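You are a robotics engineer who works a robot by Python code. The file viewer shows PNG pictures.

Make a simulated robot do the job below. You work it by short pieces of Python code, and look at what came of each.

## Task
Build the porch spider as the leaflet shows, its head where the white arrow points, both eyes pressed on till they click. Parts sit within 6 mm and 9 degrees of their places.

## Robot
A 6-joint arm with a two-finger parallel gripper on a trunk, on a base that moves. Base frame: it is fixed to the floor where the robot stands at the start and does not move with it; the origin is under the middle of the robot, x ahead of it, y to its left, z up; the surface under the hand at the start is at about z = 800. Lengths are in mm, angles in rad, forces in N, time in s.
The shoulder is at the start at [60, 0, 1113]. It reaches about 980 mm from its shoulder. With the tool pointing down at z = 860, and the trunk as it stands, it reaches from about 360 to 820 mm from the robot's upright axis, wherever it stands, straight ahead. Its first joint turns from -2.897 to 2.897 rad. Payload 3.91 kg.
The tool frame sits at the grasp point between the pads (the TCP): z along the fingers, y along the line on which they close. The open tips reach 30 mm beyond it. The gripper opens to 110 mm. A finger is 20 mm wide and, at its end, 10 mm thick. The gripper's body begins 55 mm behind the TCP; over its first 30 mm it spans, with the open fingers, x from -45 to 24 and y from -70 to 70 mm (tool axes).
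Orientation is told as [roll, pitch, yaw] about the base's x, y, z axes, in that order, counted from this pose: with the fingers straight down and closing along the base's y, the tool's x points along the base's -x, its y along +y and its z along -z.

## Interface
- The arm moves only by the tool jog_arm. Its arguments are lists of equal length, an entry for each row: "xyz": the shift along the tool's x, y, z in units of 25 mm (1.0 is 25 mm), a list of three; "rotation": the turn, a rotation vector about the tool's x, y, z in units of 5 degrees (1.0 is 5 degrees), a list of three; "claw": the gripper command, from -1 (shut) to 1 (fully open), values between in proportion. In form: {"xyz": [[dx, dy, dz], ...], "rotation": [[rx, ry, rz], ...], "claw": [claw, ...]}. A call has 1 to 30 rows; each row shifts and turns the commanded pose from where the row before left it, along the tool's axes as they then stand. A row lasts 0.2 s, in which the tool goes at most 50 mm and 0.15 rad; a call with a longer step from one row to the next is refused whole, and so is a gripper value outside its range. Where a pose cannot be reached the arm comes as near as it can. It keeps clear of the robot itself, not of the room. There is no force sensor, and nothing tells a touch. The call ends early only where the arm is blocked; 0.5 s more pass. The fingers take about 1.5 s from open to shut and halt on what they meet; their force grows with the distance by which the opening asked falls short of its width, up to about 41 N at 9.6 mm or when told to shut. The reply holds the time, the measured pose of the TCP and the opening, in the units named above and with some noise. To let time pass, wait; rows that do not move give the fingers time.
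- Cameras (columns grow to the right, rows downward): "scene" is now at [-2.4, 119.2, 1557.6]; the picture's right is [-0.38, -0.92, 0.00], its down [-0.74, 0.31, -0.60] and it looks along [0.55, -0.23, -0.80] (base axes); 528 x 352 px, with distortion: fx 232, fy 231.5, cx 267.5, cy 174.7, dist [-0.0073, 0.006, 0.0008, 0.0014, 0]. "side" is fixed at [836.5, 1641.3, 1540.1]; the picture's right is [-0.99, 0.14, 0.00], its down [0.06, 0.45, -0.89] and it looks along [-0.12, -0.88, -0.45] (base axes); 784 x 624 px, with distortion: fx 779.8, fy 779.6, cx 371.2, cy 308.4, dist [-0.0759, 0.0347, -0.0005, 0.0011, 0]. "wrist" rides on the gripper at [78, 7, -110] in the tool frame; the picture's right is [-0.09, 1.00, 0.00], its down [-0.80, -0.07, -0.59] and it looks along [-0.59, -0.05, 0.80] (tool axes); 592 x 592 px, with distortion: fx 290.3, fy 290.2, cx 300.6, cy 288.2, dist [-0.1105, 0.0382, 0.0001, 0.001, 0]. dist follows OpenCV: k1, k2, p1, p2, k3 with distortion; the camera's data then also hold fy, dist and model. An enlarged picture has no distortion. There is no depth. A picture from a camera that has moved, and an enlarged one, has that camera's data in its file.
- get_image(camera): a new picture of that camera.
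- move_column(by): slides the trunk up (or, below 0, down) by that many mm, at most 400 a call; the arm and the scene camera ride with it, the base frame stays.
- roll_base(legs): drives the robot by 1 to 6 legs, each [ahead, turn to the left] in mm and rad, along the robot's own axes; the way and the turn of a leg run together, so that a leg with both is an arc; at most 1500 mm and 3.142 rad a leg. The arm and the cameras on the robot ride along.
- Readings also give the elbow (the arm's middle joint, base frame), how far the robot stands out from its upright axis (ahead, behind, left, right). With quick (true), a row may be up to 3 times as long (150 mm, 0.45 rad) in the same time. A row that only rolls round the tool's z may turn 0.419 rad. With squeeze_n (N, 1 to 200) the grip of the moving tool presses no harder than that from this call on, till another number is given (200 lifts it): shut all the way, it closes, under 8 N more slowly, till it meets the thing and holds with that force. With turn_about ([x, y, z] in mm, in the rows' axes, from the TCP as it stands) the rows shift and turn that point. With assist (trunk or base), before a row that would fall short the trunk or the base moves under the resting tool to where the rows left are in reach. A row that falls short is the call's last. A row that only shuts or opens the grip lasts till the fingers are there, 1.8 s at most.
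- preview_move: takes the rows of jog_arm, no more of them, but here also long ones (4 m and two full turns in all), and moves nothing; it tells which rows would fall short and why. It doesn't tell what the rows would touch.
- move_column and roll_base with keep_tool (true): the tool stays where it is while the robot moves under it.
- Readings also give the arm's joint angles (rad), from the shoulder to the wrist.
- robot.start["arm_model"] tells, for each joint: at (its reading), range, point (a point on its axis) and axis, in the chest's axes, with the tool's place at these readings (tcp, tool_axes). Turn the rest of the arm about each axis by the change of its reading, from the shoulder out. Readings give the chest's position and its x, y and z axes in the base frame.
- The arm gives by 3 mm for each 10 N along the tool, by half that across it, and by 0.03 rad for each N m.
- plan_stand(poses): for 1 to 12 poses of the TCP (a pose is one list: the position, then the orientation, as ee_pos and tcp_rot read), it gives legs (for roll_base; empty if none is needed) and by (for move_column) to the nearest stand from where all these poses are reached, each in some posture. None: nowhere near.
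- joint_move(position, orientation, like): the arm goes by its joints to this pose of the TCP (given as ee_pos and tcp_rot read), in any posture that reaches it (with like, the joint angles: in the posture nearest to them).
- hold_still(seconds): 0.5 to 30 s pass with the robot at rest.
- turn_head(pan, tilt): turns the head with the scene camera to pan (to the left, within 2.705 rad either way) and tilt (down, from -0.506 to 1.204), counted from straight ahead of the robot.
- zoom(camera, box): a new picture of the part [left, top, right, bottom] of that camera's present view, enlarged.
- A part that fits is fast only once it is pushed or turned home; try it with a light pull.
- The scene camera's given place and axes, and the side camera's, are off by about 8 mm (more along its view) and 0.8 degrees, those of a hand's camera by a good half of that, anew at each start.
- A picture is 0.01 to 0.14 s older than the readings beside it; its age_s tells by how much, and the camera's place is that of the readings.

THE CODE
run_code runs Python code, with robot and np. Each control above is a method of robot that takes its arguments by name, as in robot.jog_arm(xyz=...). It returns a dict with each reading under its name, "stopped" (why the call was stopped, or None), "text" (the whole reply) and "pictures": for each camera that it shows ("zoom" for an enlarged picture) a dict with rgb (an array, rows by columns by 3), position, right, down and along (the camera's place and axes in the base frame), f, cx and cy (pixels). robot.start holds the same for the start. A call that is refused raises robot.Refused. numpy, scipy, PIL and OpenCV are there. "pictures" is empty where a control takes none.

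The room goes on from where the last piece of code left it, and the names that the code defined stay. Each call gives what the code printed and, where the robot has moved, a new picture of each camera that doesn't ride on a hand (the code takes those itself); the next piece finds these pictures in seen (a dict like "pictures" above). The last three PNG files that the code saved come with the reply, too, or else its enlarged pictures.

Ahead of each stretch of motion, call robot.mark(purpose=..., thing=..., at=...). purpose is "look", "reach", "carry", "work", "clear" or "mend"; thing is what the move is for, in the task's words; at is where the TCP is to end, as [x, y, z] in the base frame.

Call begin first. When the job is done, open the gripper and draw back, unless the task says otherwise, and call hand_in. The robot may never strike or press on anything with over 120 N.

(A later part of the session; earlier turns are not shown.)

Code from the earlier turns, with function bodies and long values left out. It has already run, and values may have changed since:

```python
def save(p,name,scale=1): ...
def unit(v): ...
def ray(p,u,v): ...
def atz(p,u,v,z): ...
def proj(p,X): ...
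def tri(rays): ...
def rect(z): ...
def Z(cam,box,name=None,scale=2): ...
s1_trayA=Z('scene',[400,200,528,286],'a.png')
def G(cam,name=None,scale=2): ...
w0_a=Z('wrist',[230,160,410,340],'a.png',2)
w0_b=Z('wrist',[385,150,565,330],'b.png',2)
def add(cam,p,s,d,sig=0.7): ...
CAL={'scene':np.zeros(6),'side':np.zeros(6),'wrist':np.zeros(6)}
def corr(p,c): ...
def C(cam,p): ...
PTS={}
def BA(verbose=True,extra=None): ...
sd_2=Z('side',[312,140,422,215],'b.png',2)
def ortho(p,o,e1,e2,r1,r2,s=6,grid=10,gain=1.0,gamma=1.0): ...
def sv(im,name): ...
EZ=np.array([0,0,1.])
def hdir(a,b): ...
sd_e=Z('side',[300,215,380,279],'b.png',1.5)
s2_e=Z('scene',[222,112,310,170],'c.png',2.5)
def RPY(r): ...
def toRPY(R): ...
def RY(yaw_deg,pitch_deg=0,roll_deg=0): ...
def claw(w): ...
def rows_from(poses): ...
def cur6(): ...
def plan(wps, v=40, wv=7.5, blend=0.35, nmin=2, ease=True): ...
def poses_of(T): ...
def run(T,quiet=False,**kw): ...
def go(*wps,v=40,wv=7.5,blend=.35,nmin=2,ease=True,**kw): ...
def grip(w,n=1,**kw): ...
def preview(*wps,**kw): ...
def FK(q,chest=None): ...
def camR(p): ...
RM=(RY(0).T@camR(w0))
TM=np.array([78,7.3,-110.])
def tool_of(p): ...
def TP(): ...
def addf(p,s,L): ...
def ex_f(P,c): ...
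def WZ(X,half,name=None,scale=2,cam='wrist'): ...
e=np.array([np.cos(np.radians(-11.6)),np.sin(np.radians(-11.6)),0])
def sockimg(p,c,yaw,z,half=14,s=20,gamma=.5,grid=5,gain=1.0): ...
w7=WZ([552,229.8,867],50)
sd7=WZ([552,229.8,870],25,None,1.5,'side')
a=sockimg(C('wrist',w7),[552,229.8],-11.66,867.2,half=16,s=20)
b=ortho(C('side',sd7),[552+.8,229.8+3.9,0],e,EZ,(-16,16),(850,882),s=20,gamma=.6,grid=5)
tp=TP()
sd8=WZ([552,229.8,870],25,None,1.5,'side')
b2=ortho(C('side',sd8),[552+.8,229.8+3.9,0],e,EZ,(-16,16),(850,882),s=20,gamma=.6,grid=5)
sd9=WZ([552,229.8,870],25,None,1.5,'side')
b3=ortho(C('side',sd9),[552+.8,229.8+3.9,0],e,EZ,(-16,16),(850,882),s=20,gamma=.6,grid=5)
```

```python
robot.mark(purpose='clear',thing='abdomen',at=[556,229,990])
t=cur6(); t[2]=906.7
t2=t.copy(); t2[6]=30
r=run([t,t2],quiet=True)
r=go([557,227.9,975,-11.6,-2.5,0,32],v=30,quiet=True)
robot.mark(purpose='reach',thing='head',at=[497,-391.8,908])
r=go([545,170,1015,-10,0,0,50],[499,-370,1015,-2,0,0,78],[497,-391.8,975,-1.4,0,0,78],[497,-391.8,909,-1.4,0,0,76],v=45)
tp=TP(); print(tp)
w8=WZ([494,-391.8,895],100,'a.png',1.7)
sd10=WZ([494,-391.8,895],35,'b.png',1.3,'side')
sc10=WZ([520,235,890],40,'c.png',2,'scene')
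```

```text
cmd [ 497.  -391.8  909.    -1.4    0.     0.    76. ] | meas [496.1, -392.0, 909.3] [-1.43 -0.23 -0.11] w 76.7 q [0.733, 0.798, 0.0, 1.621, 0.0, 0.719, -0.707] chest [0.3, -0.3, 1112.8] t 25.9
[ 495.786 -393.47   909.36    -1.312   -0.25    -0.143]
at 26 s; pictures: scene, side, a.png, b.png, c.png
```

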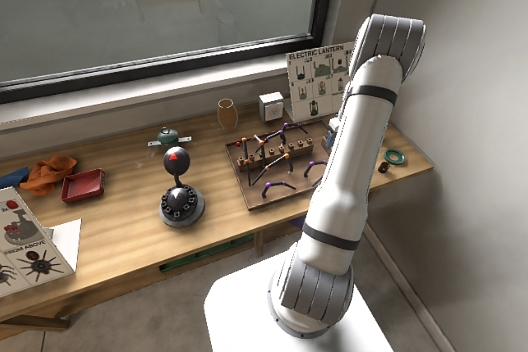

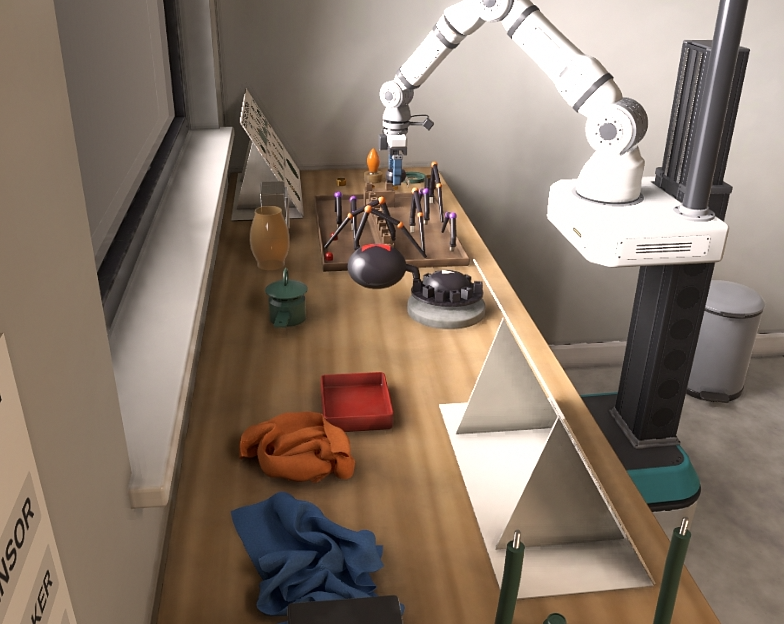

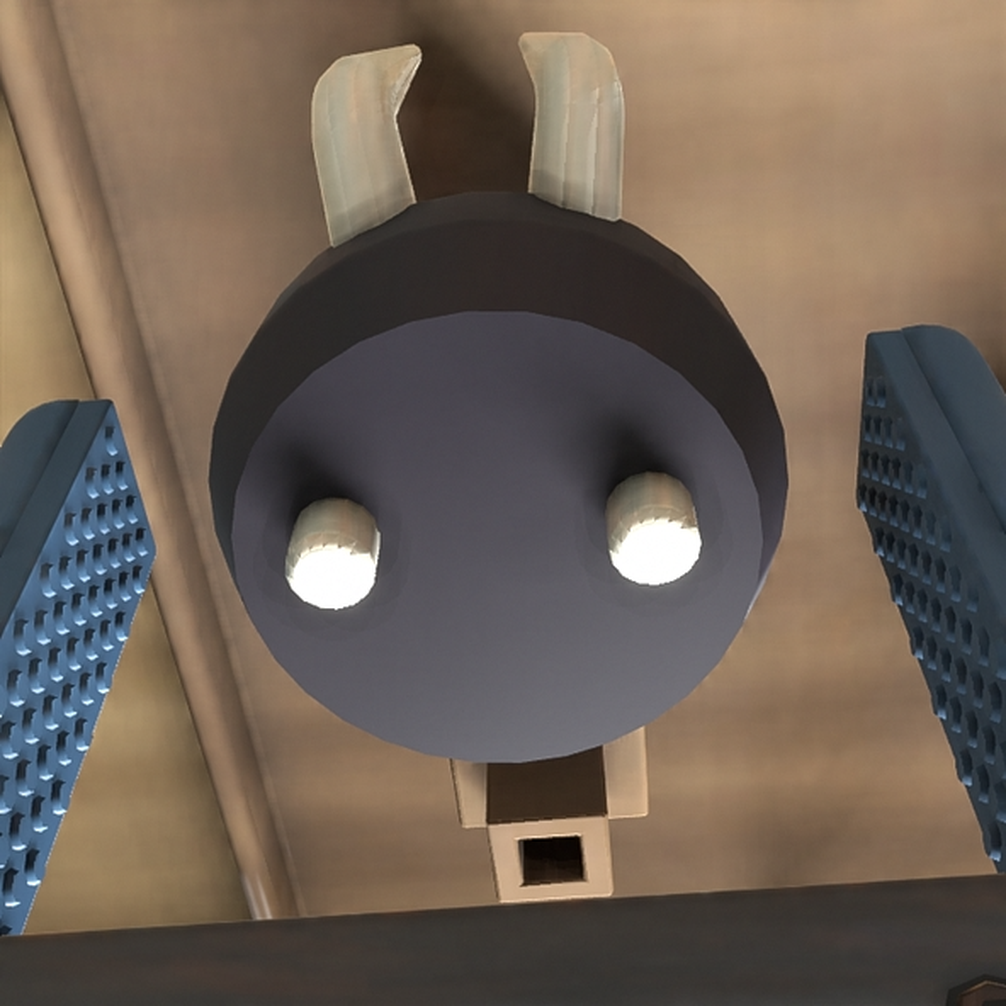

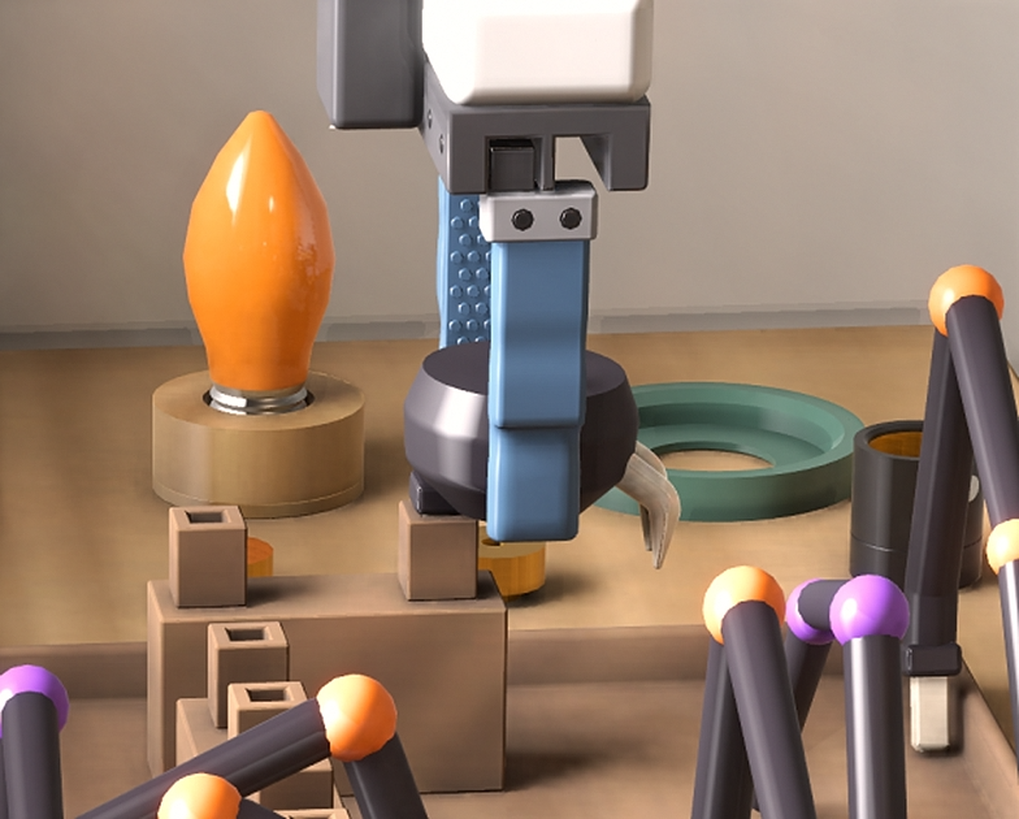

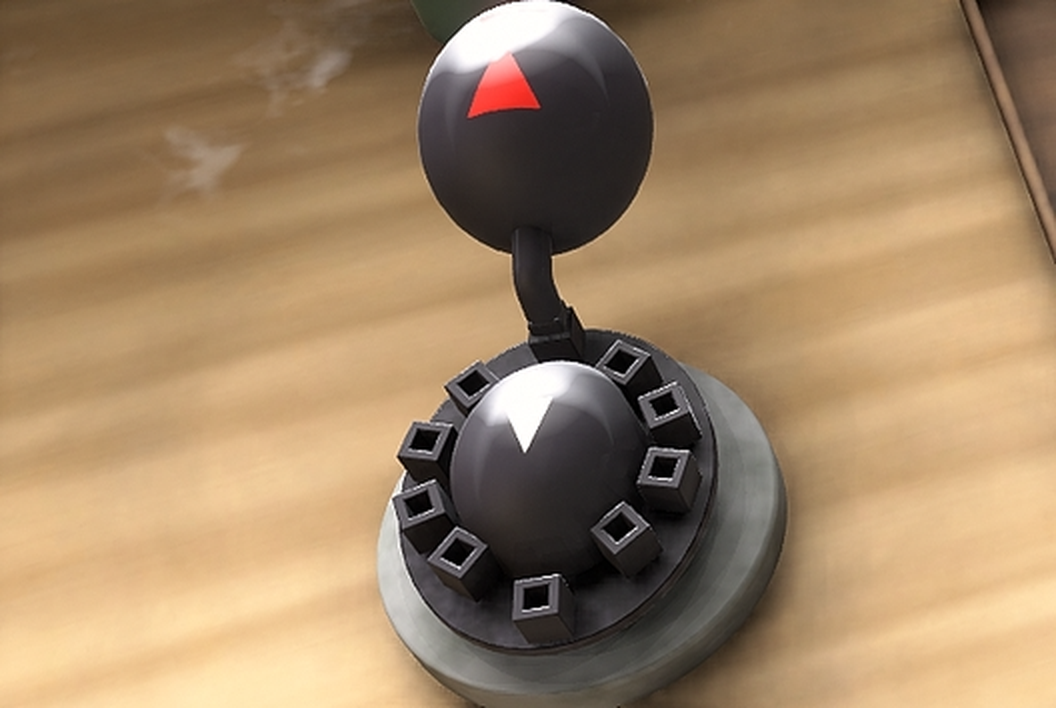

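```python
def TC(p):
    # wrist picture with its camera expressed in the tool frame (free of the pose noise)
    q=dict(p); q['position']=TM.copy(); q['right'],q['down'],q['along']=RM.T
    return corr(q,CAL['wrist'])
def px(s,u,v): return ((u+.5)/s-.5,(v+.5)/s-.5)
q=TC(w8)
for uv in [(653,543),(330,568)]: print('stud',atz(q,*px(1.7,*uv),-2.2))
print('holder socket',atz(q,*px(1.7,551,859),37.3))
for uv in [(866,334),(112,401),(156,551)]: print('finger',atz(q,*px(1.7,*uv),30))
def timg(p,z,xr=(-30,40),yr=(-35,35),s=10,gamma=.6,grid=5,gain=1.):
    # seen from above with tool -x up; right is tool -y; labels: across = -y, up = -x
    return ortho(TC(p),[0,0,z],[0,-1,0],[-1,0,0],(-yr[1],-yr[0]),(-xr[1],-xr[0]),s=s,gamma=gamma,grid=grid,gain=gain)
sv(timg(w8,4.3,(-30,40),(-40,40),s=12),'a.png')
```

```text
stud [ 8.212 14.835 -2.2  ]
stud [  8.213 -13.173  -2.2  ]
holder socket [-71.78    1.076  37.3  ]
finger [ 9.866 39.164 30.   ]
finger [  9.619 -39.488  30.   ]
finger [ -9.612 -39.52   30.   ]
at 26 s; pictures: a.png
```

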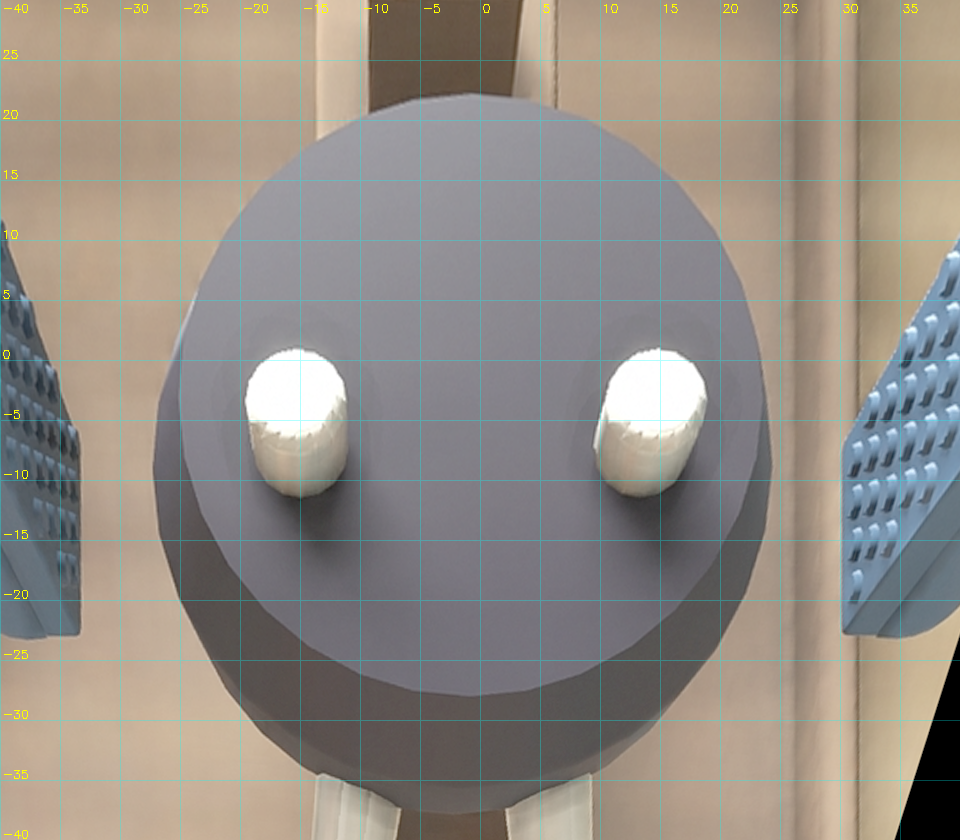

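```python
t=cur6(); t[1]+=0.8; t[6]=66
t2=t.copy(); t2[6]=0
r=run([t,t2])
w9=WZ([494,-391.8,895],100)
robot.mark(purpose='carry',thing='head',at=[415,258,930])
r=go([497,-391,945,-1.4,0,0,0],v=14,quiet=True,ease=True)
print(r['ee_pos'],r['gripper_width'])
r=go([497,-385,1025,-1.4,0,0,0],[420,220,1025,-11,0,0,0],[416.5,257.3,975,-11.7,0,0,0],[416.5,257.3,932,-11.7,0,0,0],v=45)
tp=TP(); print(tp)
w10=WZ([425,256,880],120,'a.png',1.7)
sd11=WZ([430,255,880],25,None,1.3,'side')
e=np.array([np.cos(np.radians(-11.5)),np.sin(np.radians(-11.5)),0]); n=np.cross(EZ,e)
Hs=np.array([430.3,254.9,0])
sv(ortho(C('side',sd11),Hs+4*n,e,EZ,(-40,25),(850,915),s=14,gamma=.6,grid=5),'b.png')
sc11=WZ([430,255,880],30,'c.png',2,'scene')
```

```text
cmd [ 497.  -391.   909.    -1.4    0.     0.     0. ] | meas [495.2, -391.0, 909.4] [-1.43 -0.11 -0.11] w 53.3 q [0.731, 0.794, 0.0, 1.625, -0.002, 0.719, -0.705] chest [0.2, -0.3, 1112.8] t 27.3
[495.7, -393.1, 944.7] 53.3
cmd [416.5 257.3 932.  -11.7   0.    0.    0. ] | meas [415.0, 257.8, 931.9] [-11.52   0.    -0.23] w 53.3 q [-0.63, 0.511, 0.0, 2.129, -0.005, 0.503, 0.836] chest [0.2, -0.1, 1112.8] t 32.8
[413.344 259.695 931.839 -11.455  -0.01   -0.189]
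at 33 s; pictures: scene, side, a.png, b.png, c.png
```

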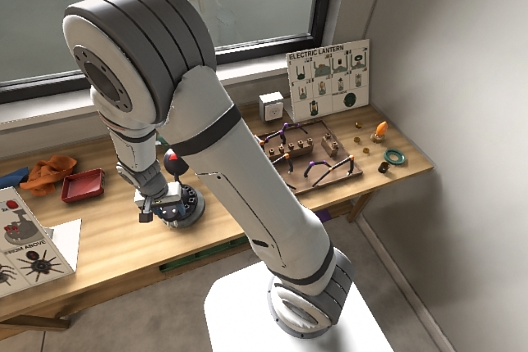

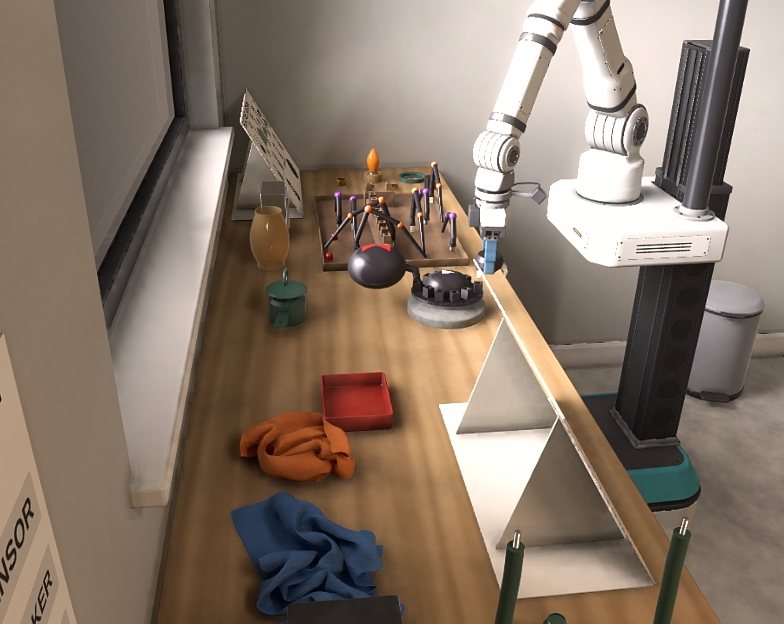

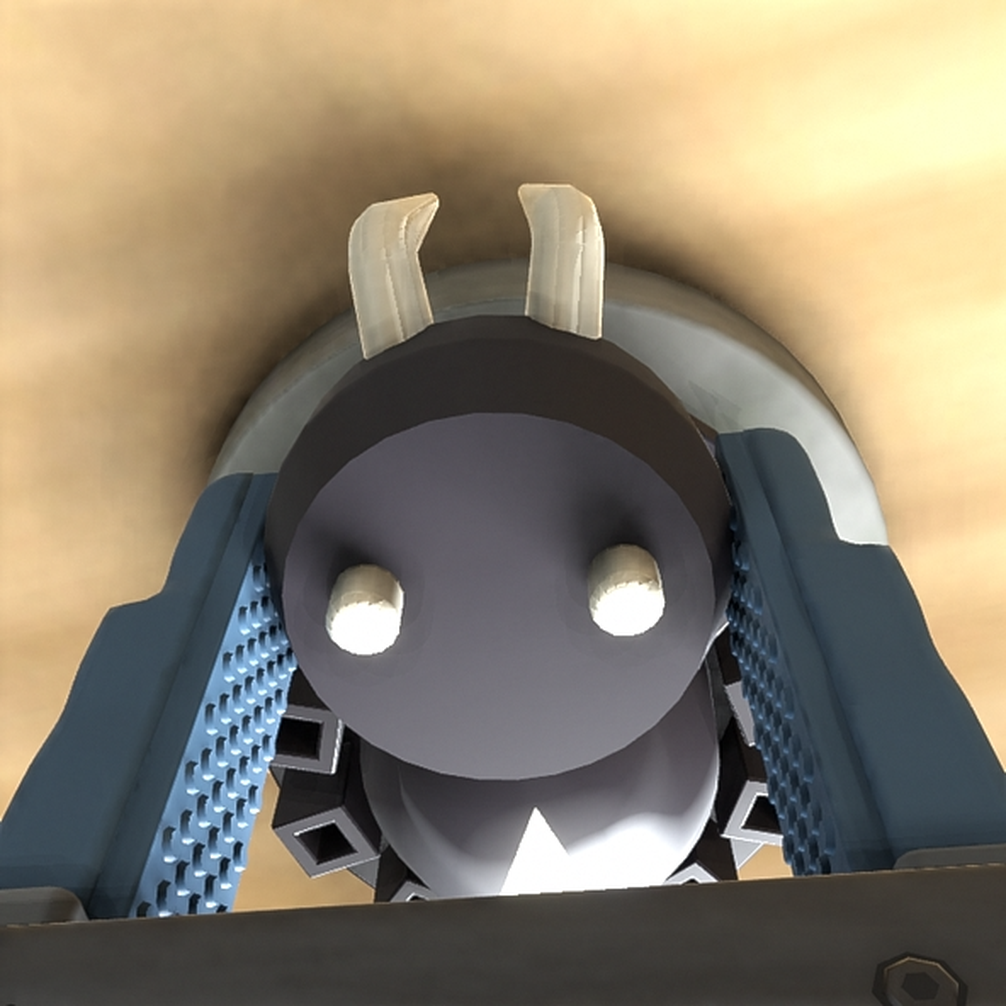

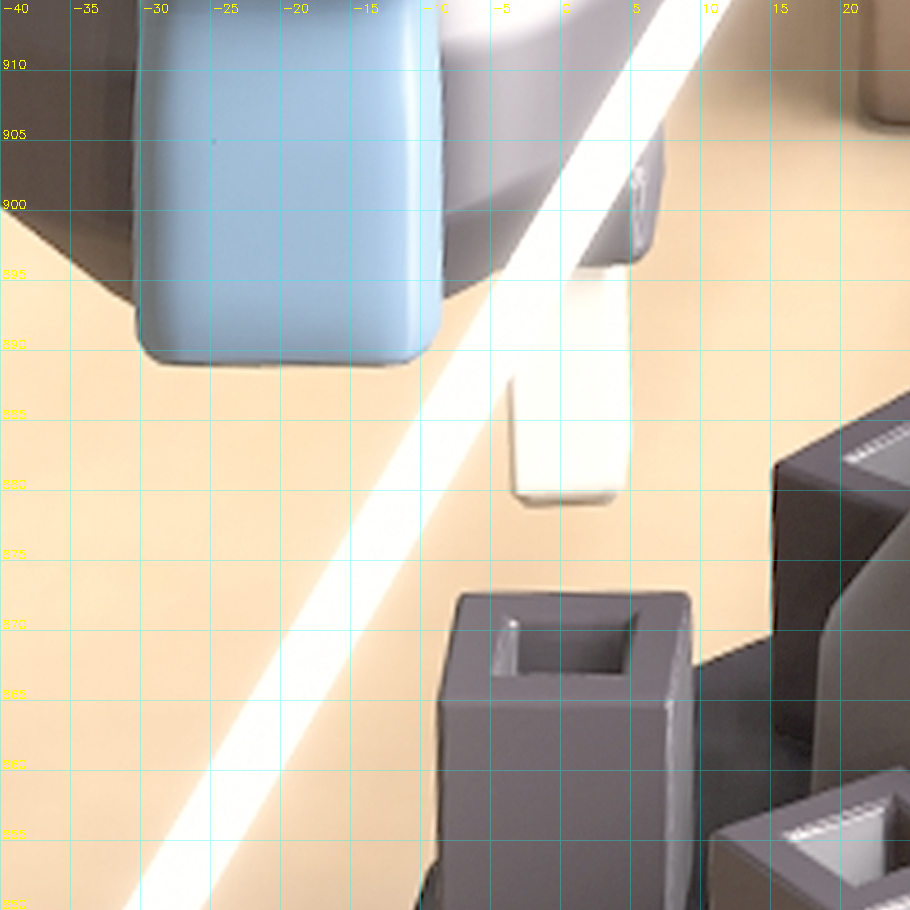

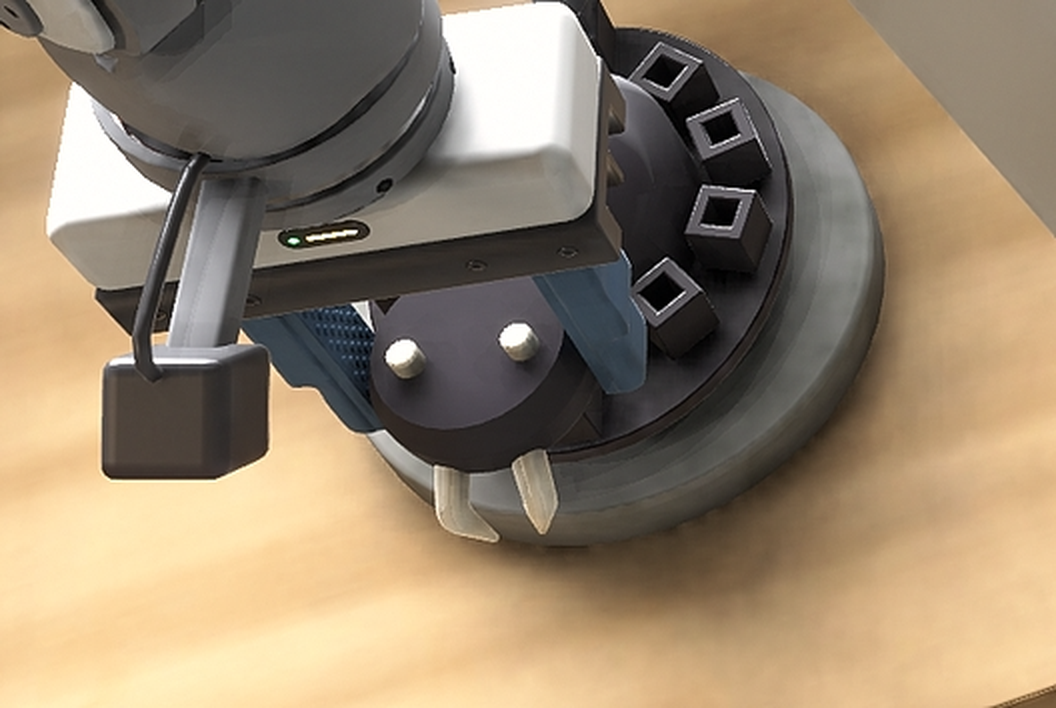

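```python
q=TC(w10)
for uv in [(626,604),(364,624)]: print('stud',atz(q,*px(1.7,*uv),-2.2))
print('tip',atz(q,*px(1.7,536,807),931.9-888.6))
sv(timg(w10,64.7,(-130,0),(-65,65),s=9,grid=10),'a.png')
print(PTS['tip'])
```

```text
stud [ 7.583 13.861 -2.2  ]
stud [  7.611 -13.947  -2.2  ]
tip [-65.242  -1.     43.3  ]
[478.948 244.184 888.709]
at 33 s; pictures: a.png
```

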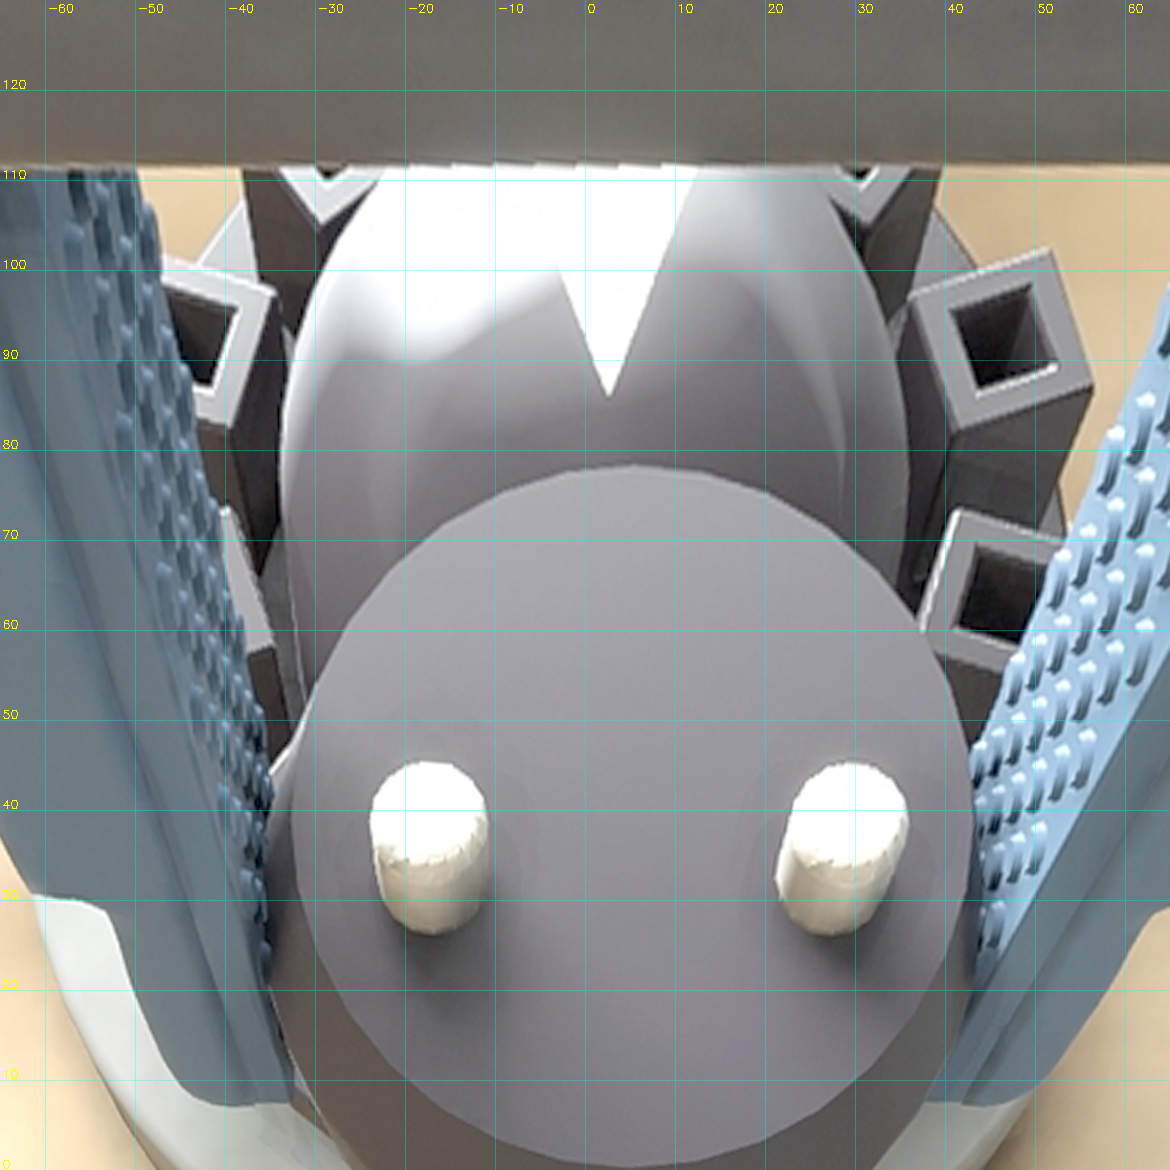

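```python
robot.mark(purpose='work',thing='head',at=[414.5,257.3,903.4])
t=cur6(); t[:3]+=-0.4*e-0.6*n
a=t.copy(); a[2]=925; b=t.copy(); b[2]=899
r=go(a,b,v=5)
sd12=WZ([430,255,875],25,None,1.3,'side')
sv(ortho(C('side',sd12),Hs+4*n,e,EZ,(-40,25),(840,905),s=14,gamma=.6,grid=5),'b.png')
w11=WZ([425,256,880],120); q=TC(w11)
sv(timg(w11,4.3,(-30,40),(-40,40),s=10),'a.png')
```

```text
cmd [415.99 256.79 899.   -11.7    0.     0.     0.  ] | meas [413.8, 258.0, 902.9] [-11.52   0.06   0.06] w 53.3 q [-0.627, 0.578, 0.0, 2.133, 0.005, 0.433, 0.822] chest [0.5, 1.0, 1113.7] t 34.7
at 35 s; pictures: scene, side, b.png, a.png
```

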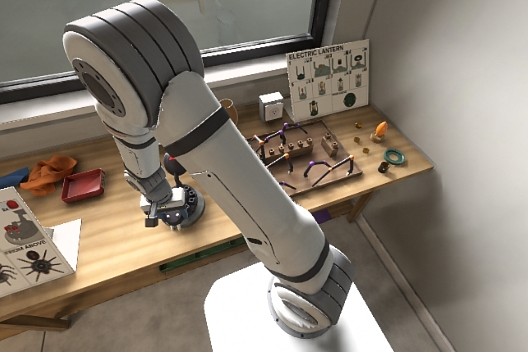

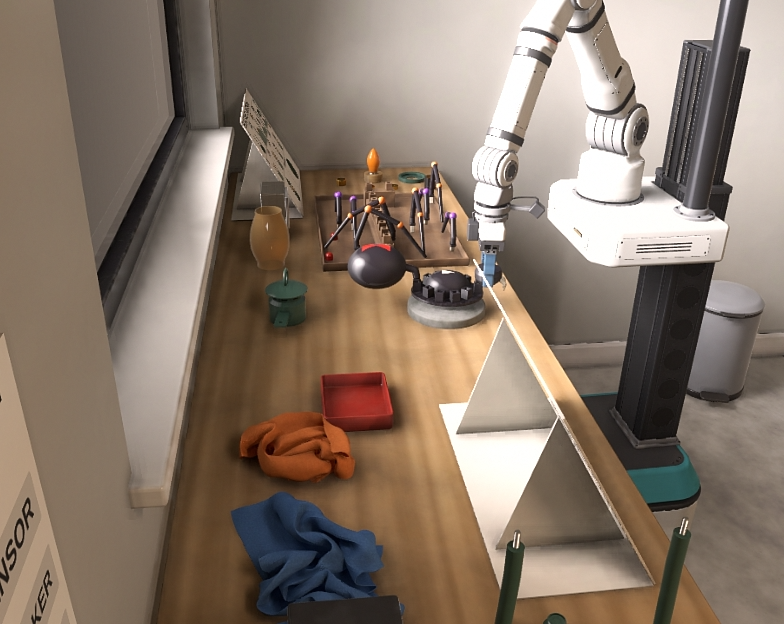

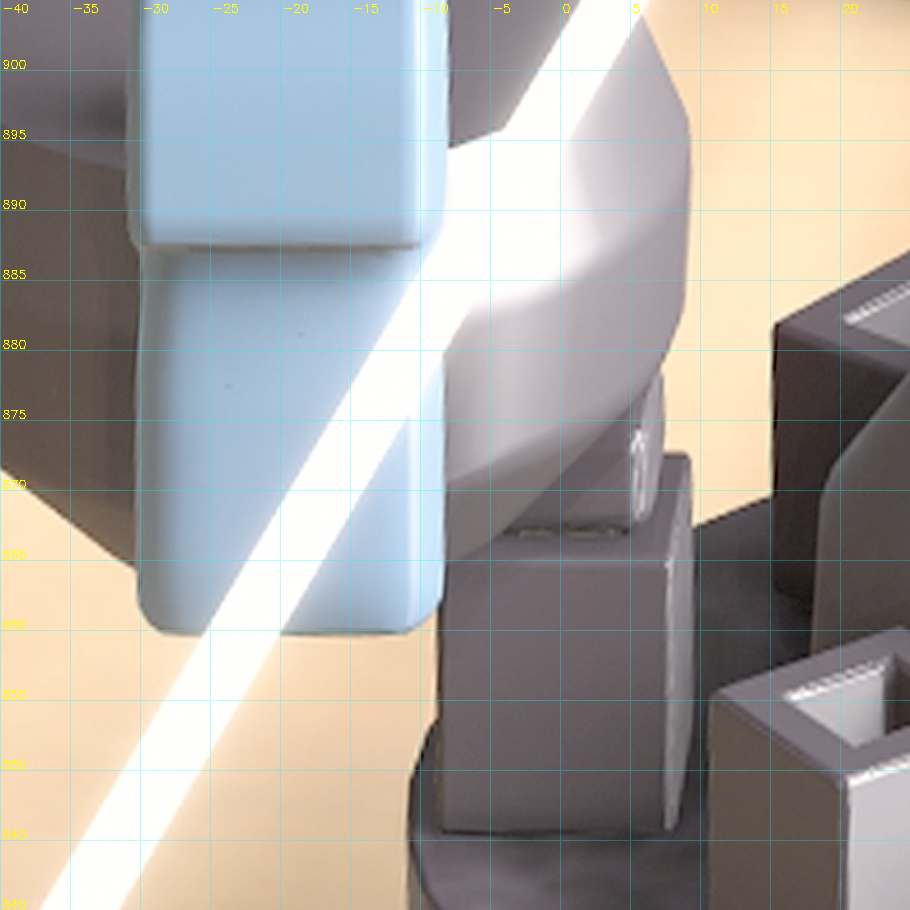

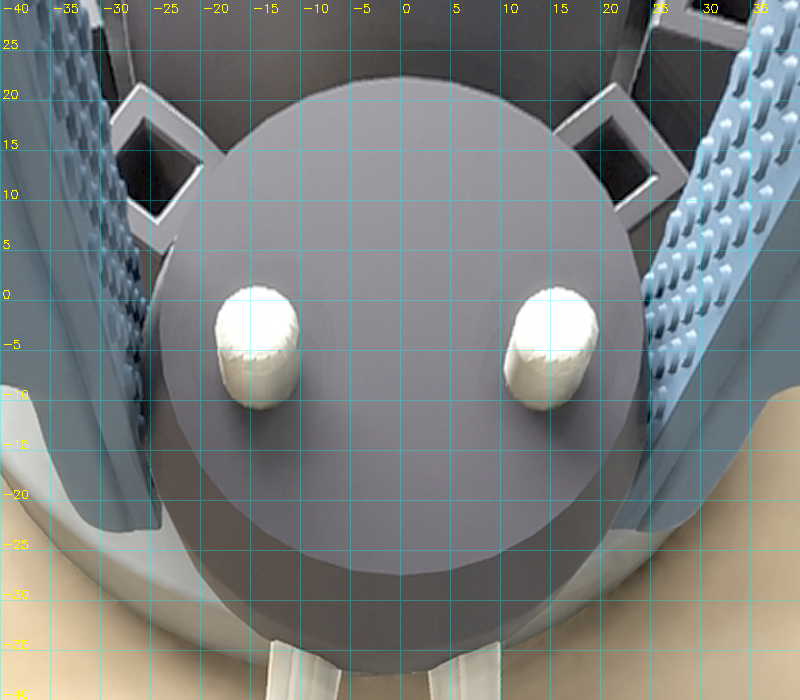

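```python
t=cur6(); t[2]=905.5
r=go(t,v=5)
sd13=WZ([430,255,875],25,None,1.3,'side')
a=ortho(C('side',sd13),Hs+4*n,e,EZ,(-15,15),(855,885),s=14,gamma=.6,grid=5)
b=ortho(C('side',sd12),Hs+4*n,e,EZ,(-15,15),(855,885),s=14,gamma=.6,grid=5)
sv(np.hstack([b,a]),'a.png')
X,res=tri([ray(C('side',sd_e),*px(1.5,429,564)),ray(C('scene',s2_e),*px(2.5,241,470)),ray(C('scene',s1_trayA),*px(2,329,188))]); print('E1top',X,res)
X,res=tri([ray(C('side',sd_e),*px(1.5,503,271)),ray(C('wrist',w0_b),*px(2,128,1108)),ray(C('wrist',w0_a),*px(2,1145,1070))]); print('E2top',X,res)
print('E1 bottom front', ortho is not None, [atz(C('side',sd_e),*px(1.5,431,677),z) for z in (804,806)])
print('tray corner top',tri([ray(C('side',sd_e),*px(1.5,342,728)),ray(C('scene',s2_e),*px(2.5,42,487))]))
sc=G('scene'); sdd=G('side')
print('glass top',tri([ray(C('side',sdd),268,210),ray(C('scene',sc),225,104)]))
print('box top',tri([ray(C('side',sdd),274,188),ray(C('scene',sc),270,97)]))
for k in ['O1k','O1a','O2k','O2a','O2f','P3k','P3a','P3f','P4k','P4f']: print(k,PTS[k].round(1))
sc_f=WZ([640,-150,850],45,'b.png',2.5,'scene')
```

```text
cmd [415.99 256.79 905.5  -11.7    0.     0.     0.  ] | meas [415.1, 257.9, 904.6] [-11.52   0.29  -0.06] w 53.3 q [-0.627, 0.572, 0.0, 2.131, 0.007, 0.443, 0.822] chest [0.8, -0.0, 1112.9] t 35.7
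E1top [708.73  -37.337 822.265] [0.6666326528862153, 1.0374430999409217, 1.673446662225052]
E2top [ 685.819 -163.26   821.972] [0.16869595895872713, 0.11336331700421948, 0.08046797152047404]
E1 bottom front True [array([709.347, -35.617, 804.   ]), array([709.696, -31.088, 806.   ])]
tray corner top (array([727.364,  16.932, 819.314]), [0.054995888561661835, 0.054995888561695065])
glass top (array([843.831, -33.802, 935.487]), [2.335086686715777, 2.335086686715626])
box top (array([ 828.788, -235.804,  923.27 ]), [1.8064714007552911, 1.806471400755041])
O1k [616.3 -43.3 925.3]
O1a [543.7 -26.7 889.1]
O2k [576.7 -98.7 925.4]
O2a [ 651.5 -100.5  889.3]
O2f [ 713.4 -102.5  810.9]
P3k [ 632.5 -204.7  893.9]
P3a [ 636.7 -148.9  876. ]
P3f [640.9 -93.8 810.8]
P4k [ 665.9 -241.6  894.6]
P4f [ 664.5 -352.5  809.4]
at 36 s; pictures: scene, side, a.png, b.png
```

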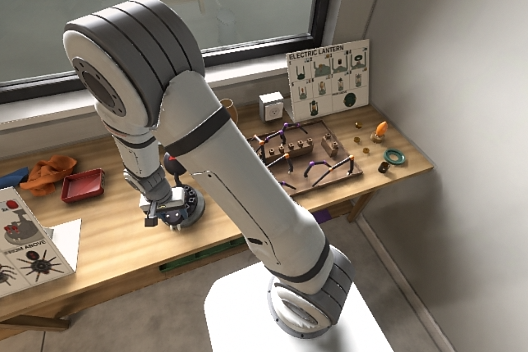

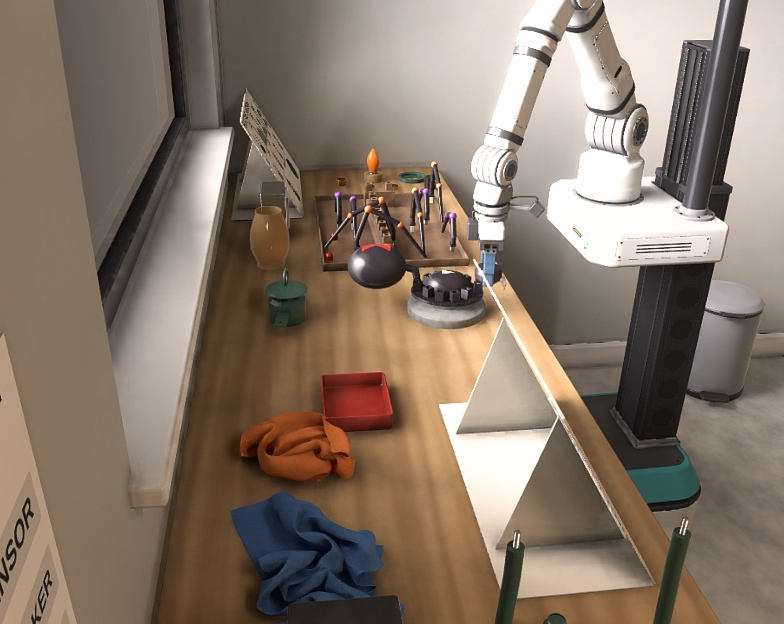

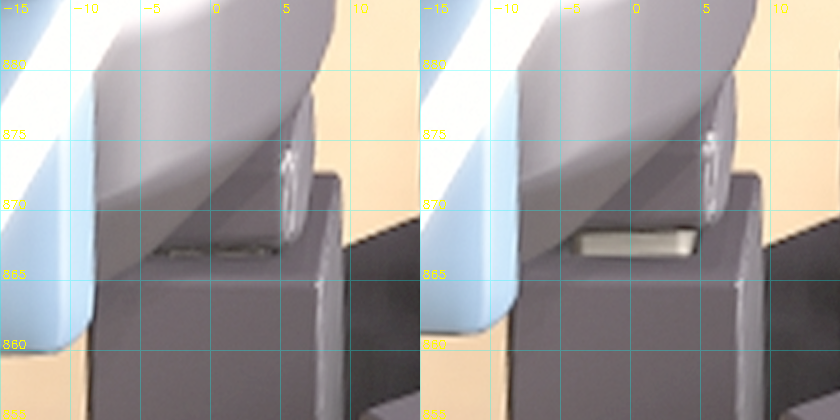

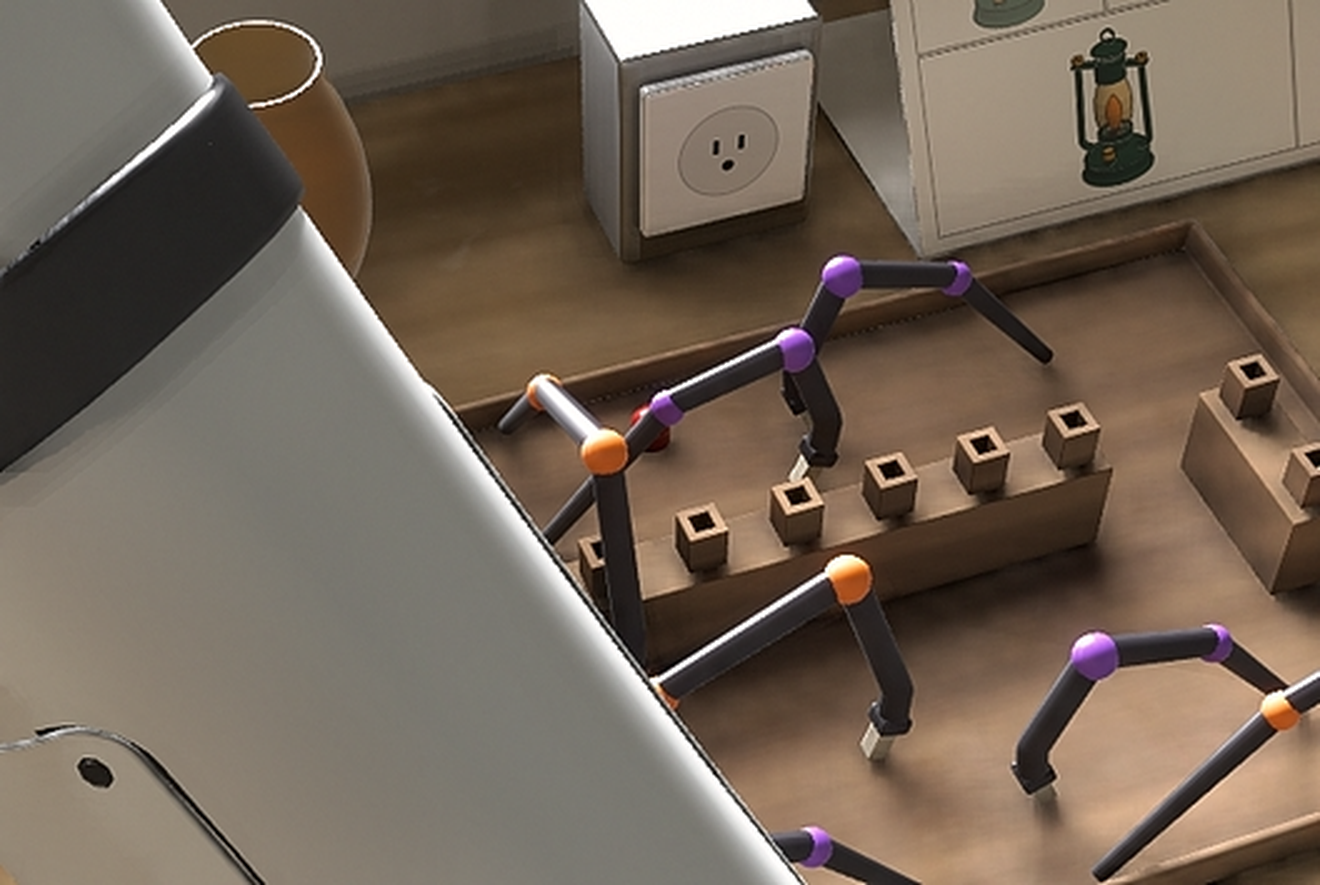

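```python
sd14=WZ([600,220,890],50,None,1.3,'side')
Bs=np.array([551.9,229.8,0])
a=ortho(C('side',sd14),Bs,e,EZ,(-20,150),(840,960),s=5,gamma=.6,grid=10)
b=ortho(C('side',sd_2),[569.3,-393.5,4.8],[1,-.024,0],EZ,(-20,150),(840,960),s=5,gamma=.6,grid=10)
sv(np.vstack([a,b]),'a.png')
sd15=WZ([552,229.8,875],25,None,1.5,'side')
b4=ortho(C('side',sd15),[552+.8,229.8+3.9,0],e,EZ,(-16,24),(855,910),s=14,gamma=.6,grid=5)
b5=ortho(C('side',sd9),[552+.8,229.8+3.9,0],e,EZ,(-16,24),(855,910),s=14,gamma=.6,grid=5)
sv(np.hstack([b5,b4]),'b.png')
```

```text
at 36 s; pictures: a.png, b.png
```

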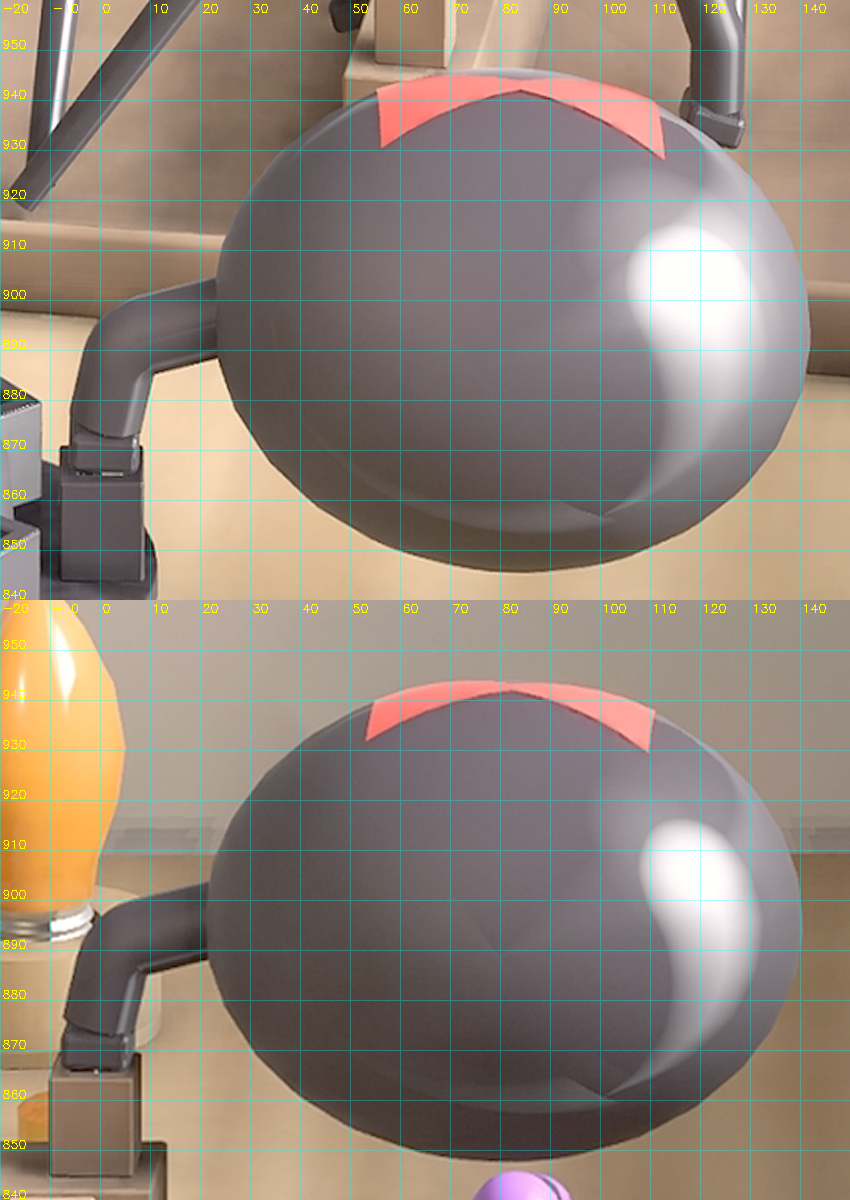

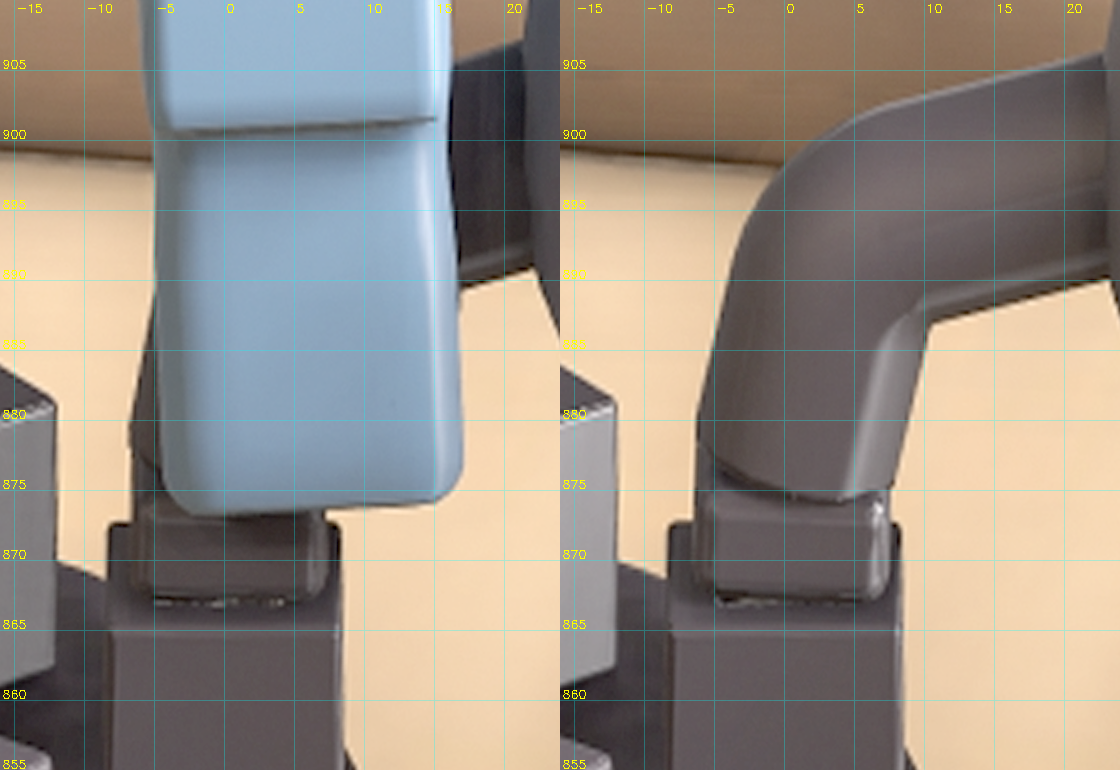

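```python
t=cur6(); t[2]=895.5
r=go(t,v=4)
sd12=WZ([430,255,875],25,None,1.3,'side')
t[2]=905.5
r=go(t,v=5)
sd13=WZ([430,255,875],25,None,1.3,'side')
a=ortho(C('side',sd13),Hs+4*n,e,EZ,(-15,15),(855,885),s=14,gamma=.6,grid=5)
b=ortho(C('side',sd12),Hs+4*n,e,EZ,(-15,15),(855,885),s=14,gamma=.6,grid=5)
sv(np.hstack([b,a]),'a.png')
```

```text
cmd [415.99 256.79 895.5  -11.7    0.     0.     0.  ] | meas [415.0, 258.1, 903.1] [-11.63  -0.34  -0.17] w 53.3 q [-0.63, 0.578, 0.0, 2.133, -0.01, 0.429, 0.841] chest [-0.5, -1.3, 1113.6] t 36.9
cmd [415.99 256.79 905.5  -11.7    0.     0.     0.  ] | meas [414.2, 257.9, 905.1] [-11.52   0.    -0.23] w 53.3 q [-0.628, 0.571, 0.0, 2.133, -0.003, 0.44, 0.834] chest [-0.5, 0.3, 1113.0] t 38.0
at 38 s; pictures: scene, side, a.png
```

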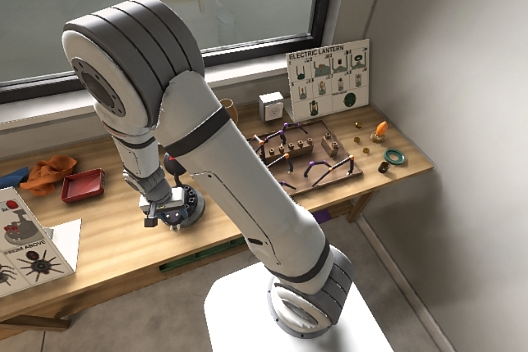

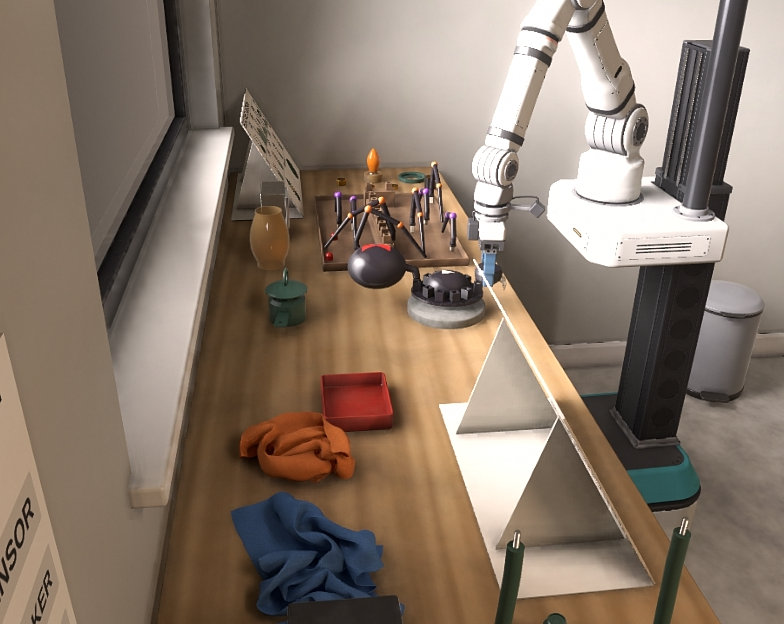

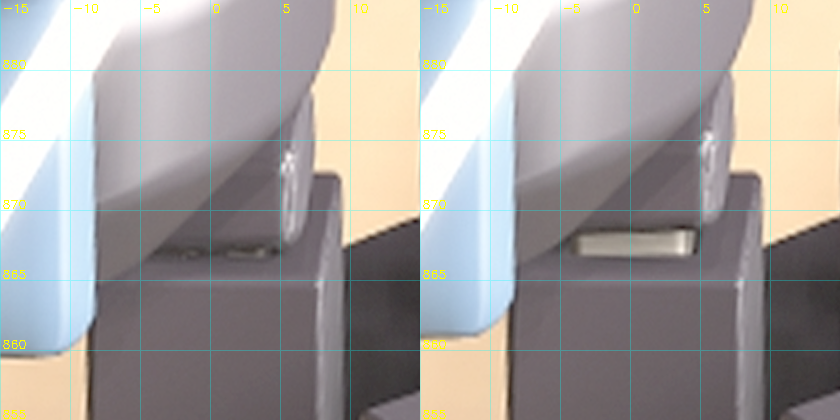

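```python
t=cur6(); t[2]=902.3
t2=t.copy(); t2[6]=74
r=run([t,t,t2],quiet=True)
robot.mark(purpose='clear',thing='head',at=[416,257,980])
a=t2.copy(); a[2]=1000
T1=plan([a,[690,-30,1010,-2,0,0,40],[706,-38,960,-1.3,0,0,34],[706,-38,885,-1.3,0,0,34]],v=42)
k=int(np.argmax(T1[:,2]>975))+1
r=run(T1[:k],quiet=True)
robot.mark(purpose='reach',thing='first eye',at=[706,-38,885])
r=run(T1[k:])
tp=TP(); print(tp)
w12=G('wrist','a.png',1.7)
w12a=WZ([709,-38,815],50)
sv(timg(w12a,885-822,(-30,25),(-25,25),s=14),'b.png')
sd16=WZ([709,-38,835],35,'c.png',1.3,'side')
```

```text
cmd [706.  -38.  885.   -1.3   0.    0.   34. ] | meas [704.8, -36.7, 884.7] [-1.26  0.11 -0.11] w 33.9 q [0.058, 0.956, 0.0, 1.358, -0.002, 0.831, -0.035] chest [-0.3, 0.2, 1113.1] t 43.9
[705.151 -37.481 885.386  -1.158   0.094  -0.11 ]
at 44 s; pictures: scene, side, a.png, b.png, c.png
```

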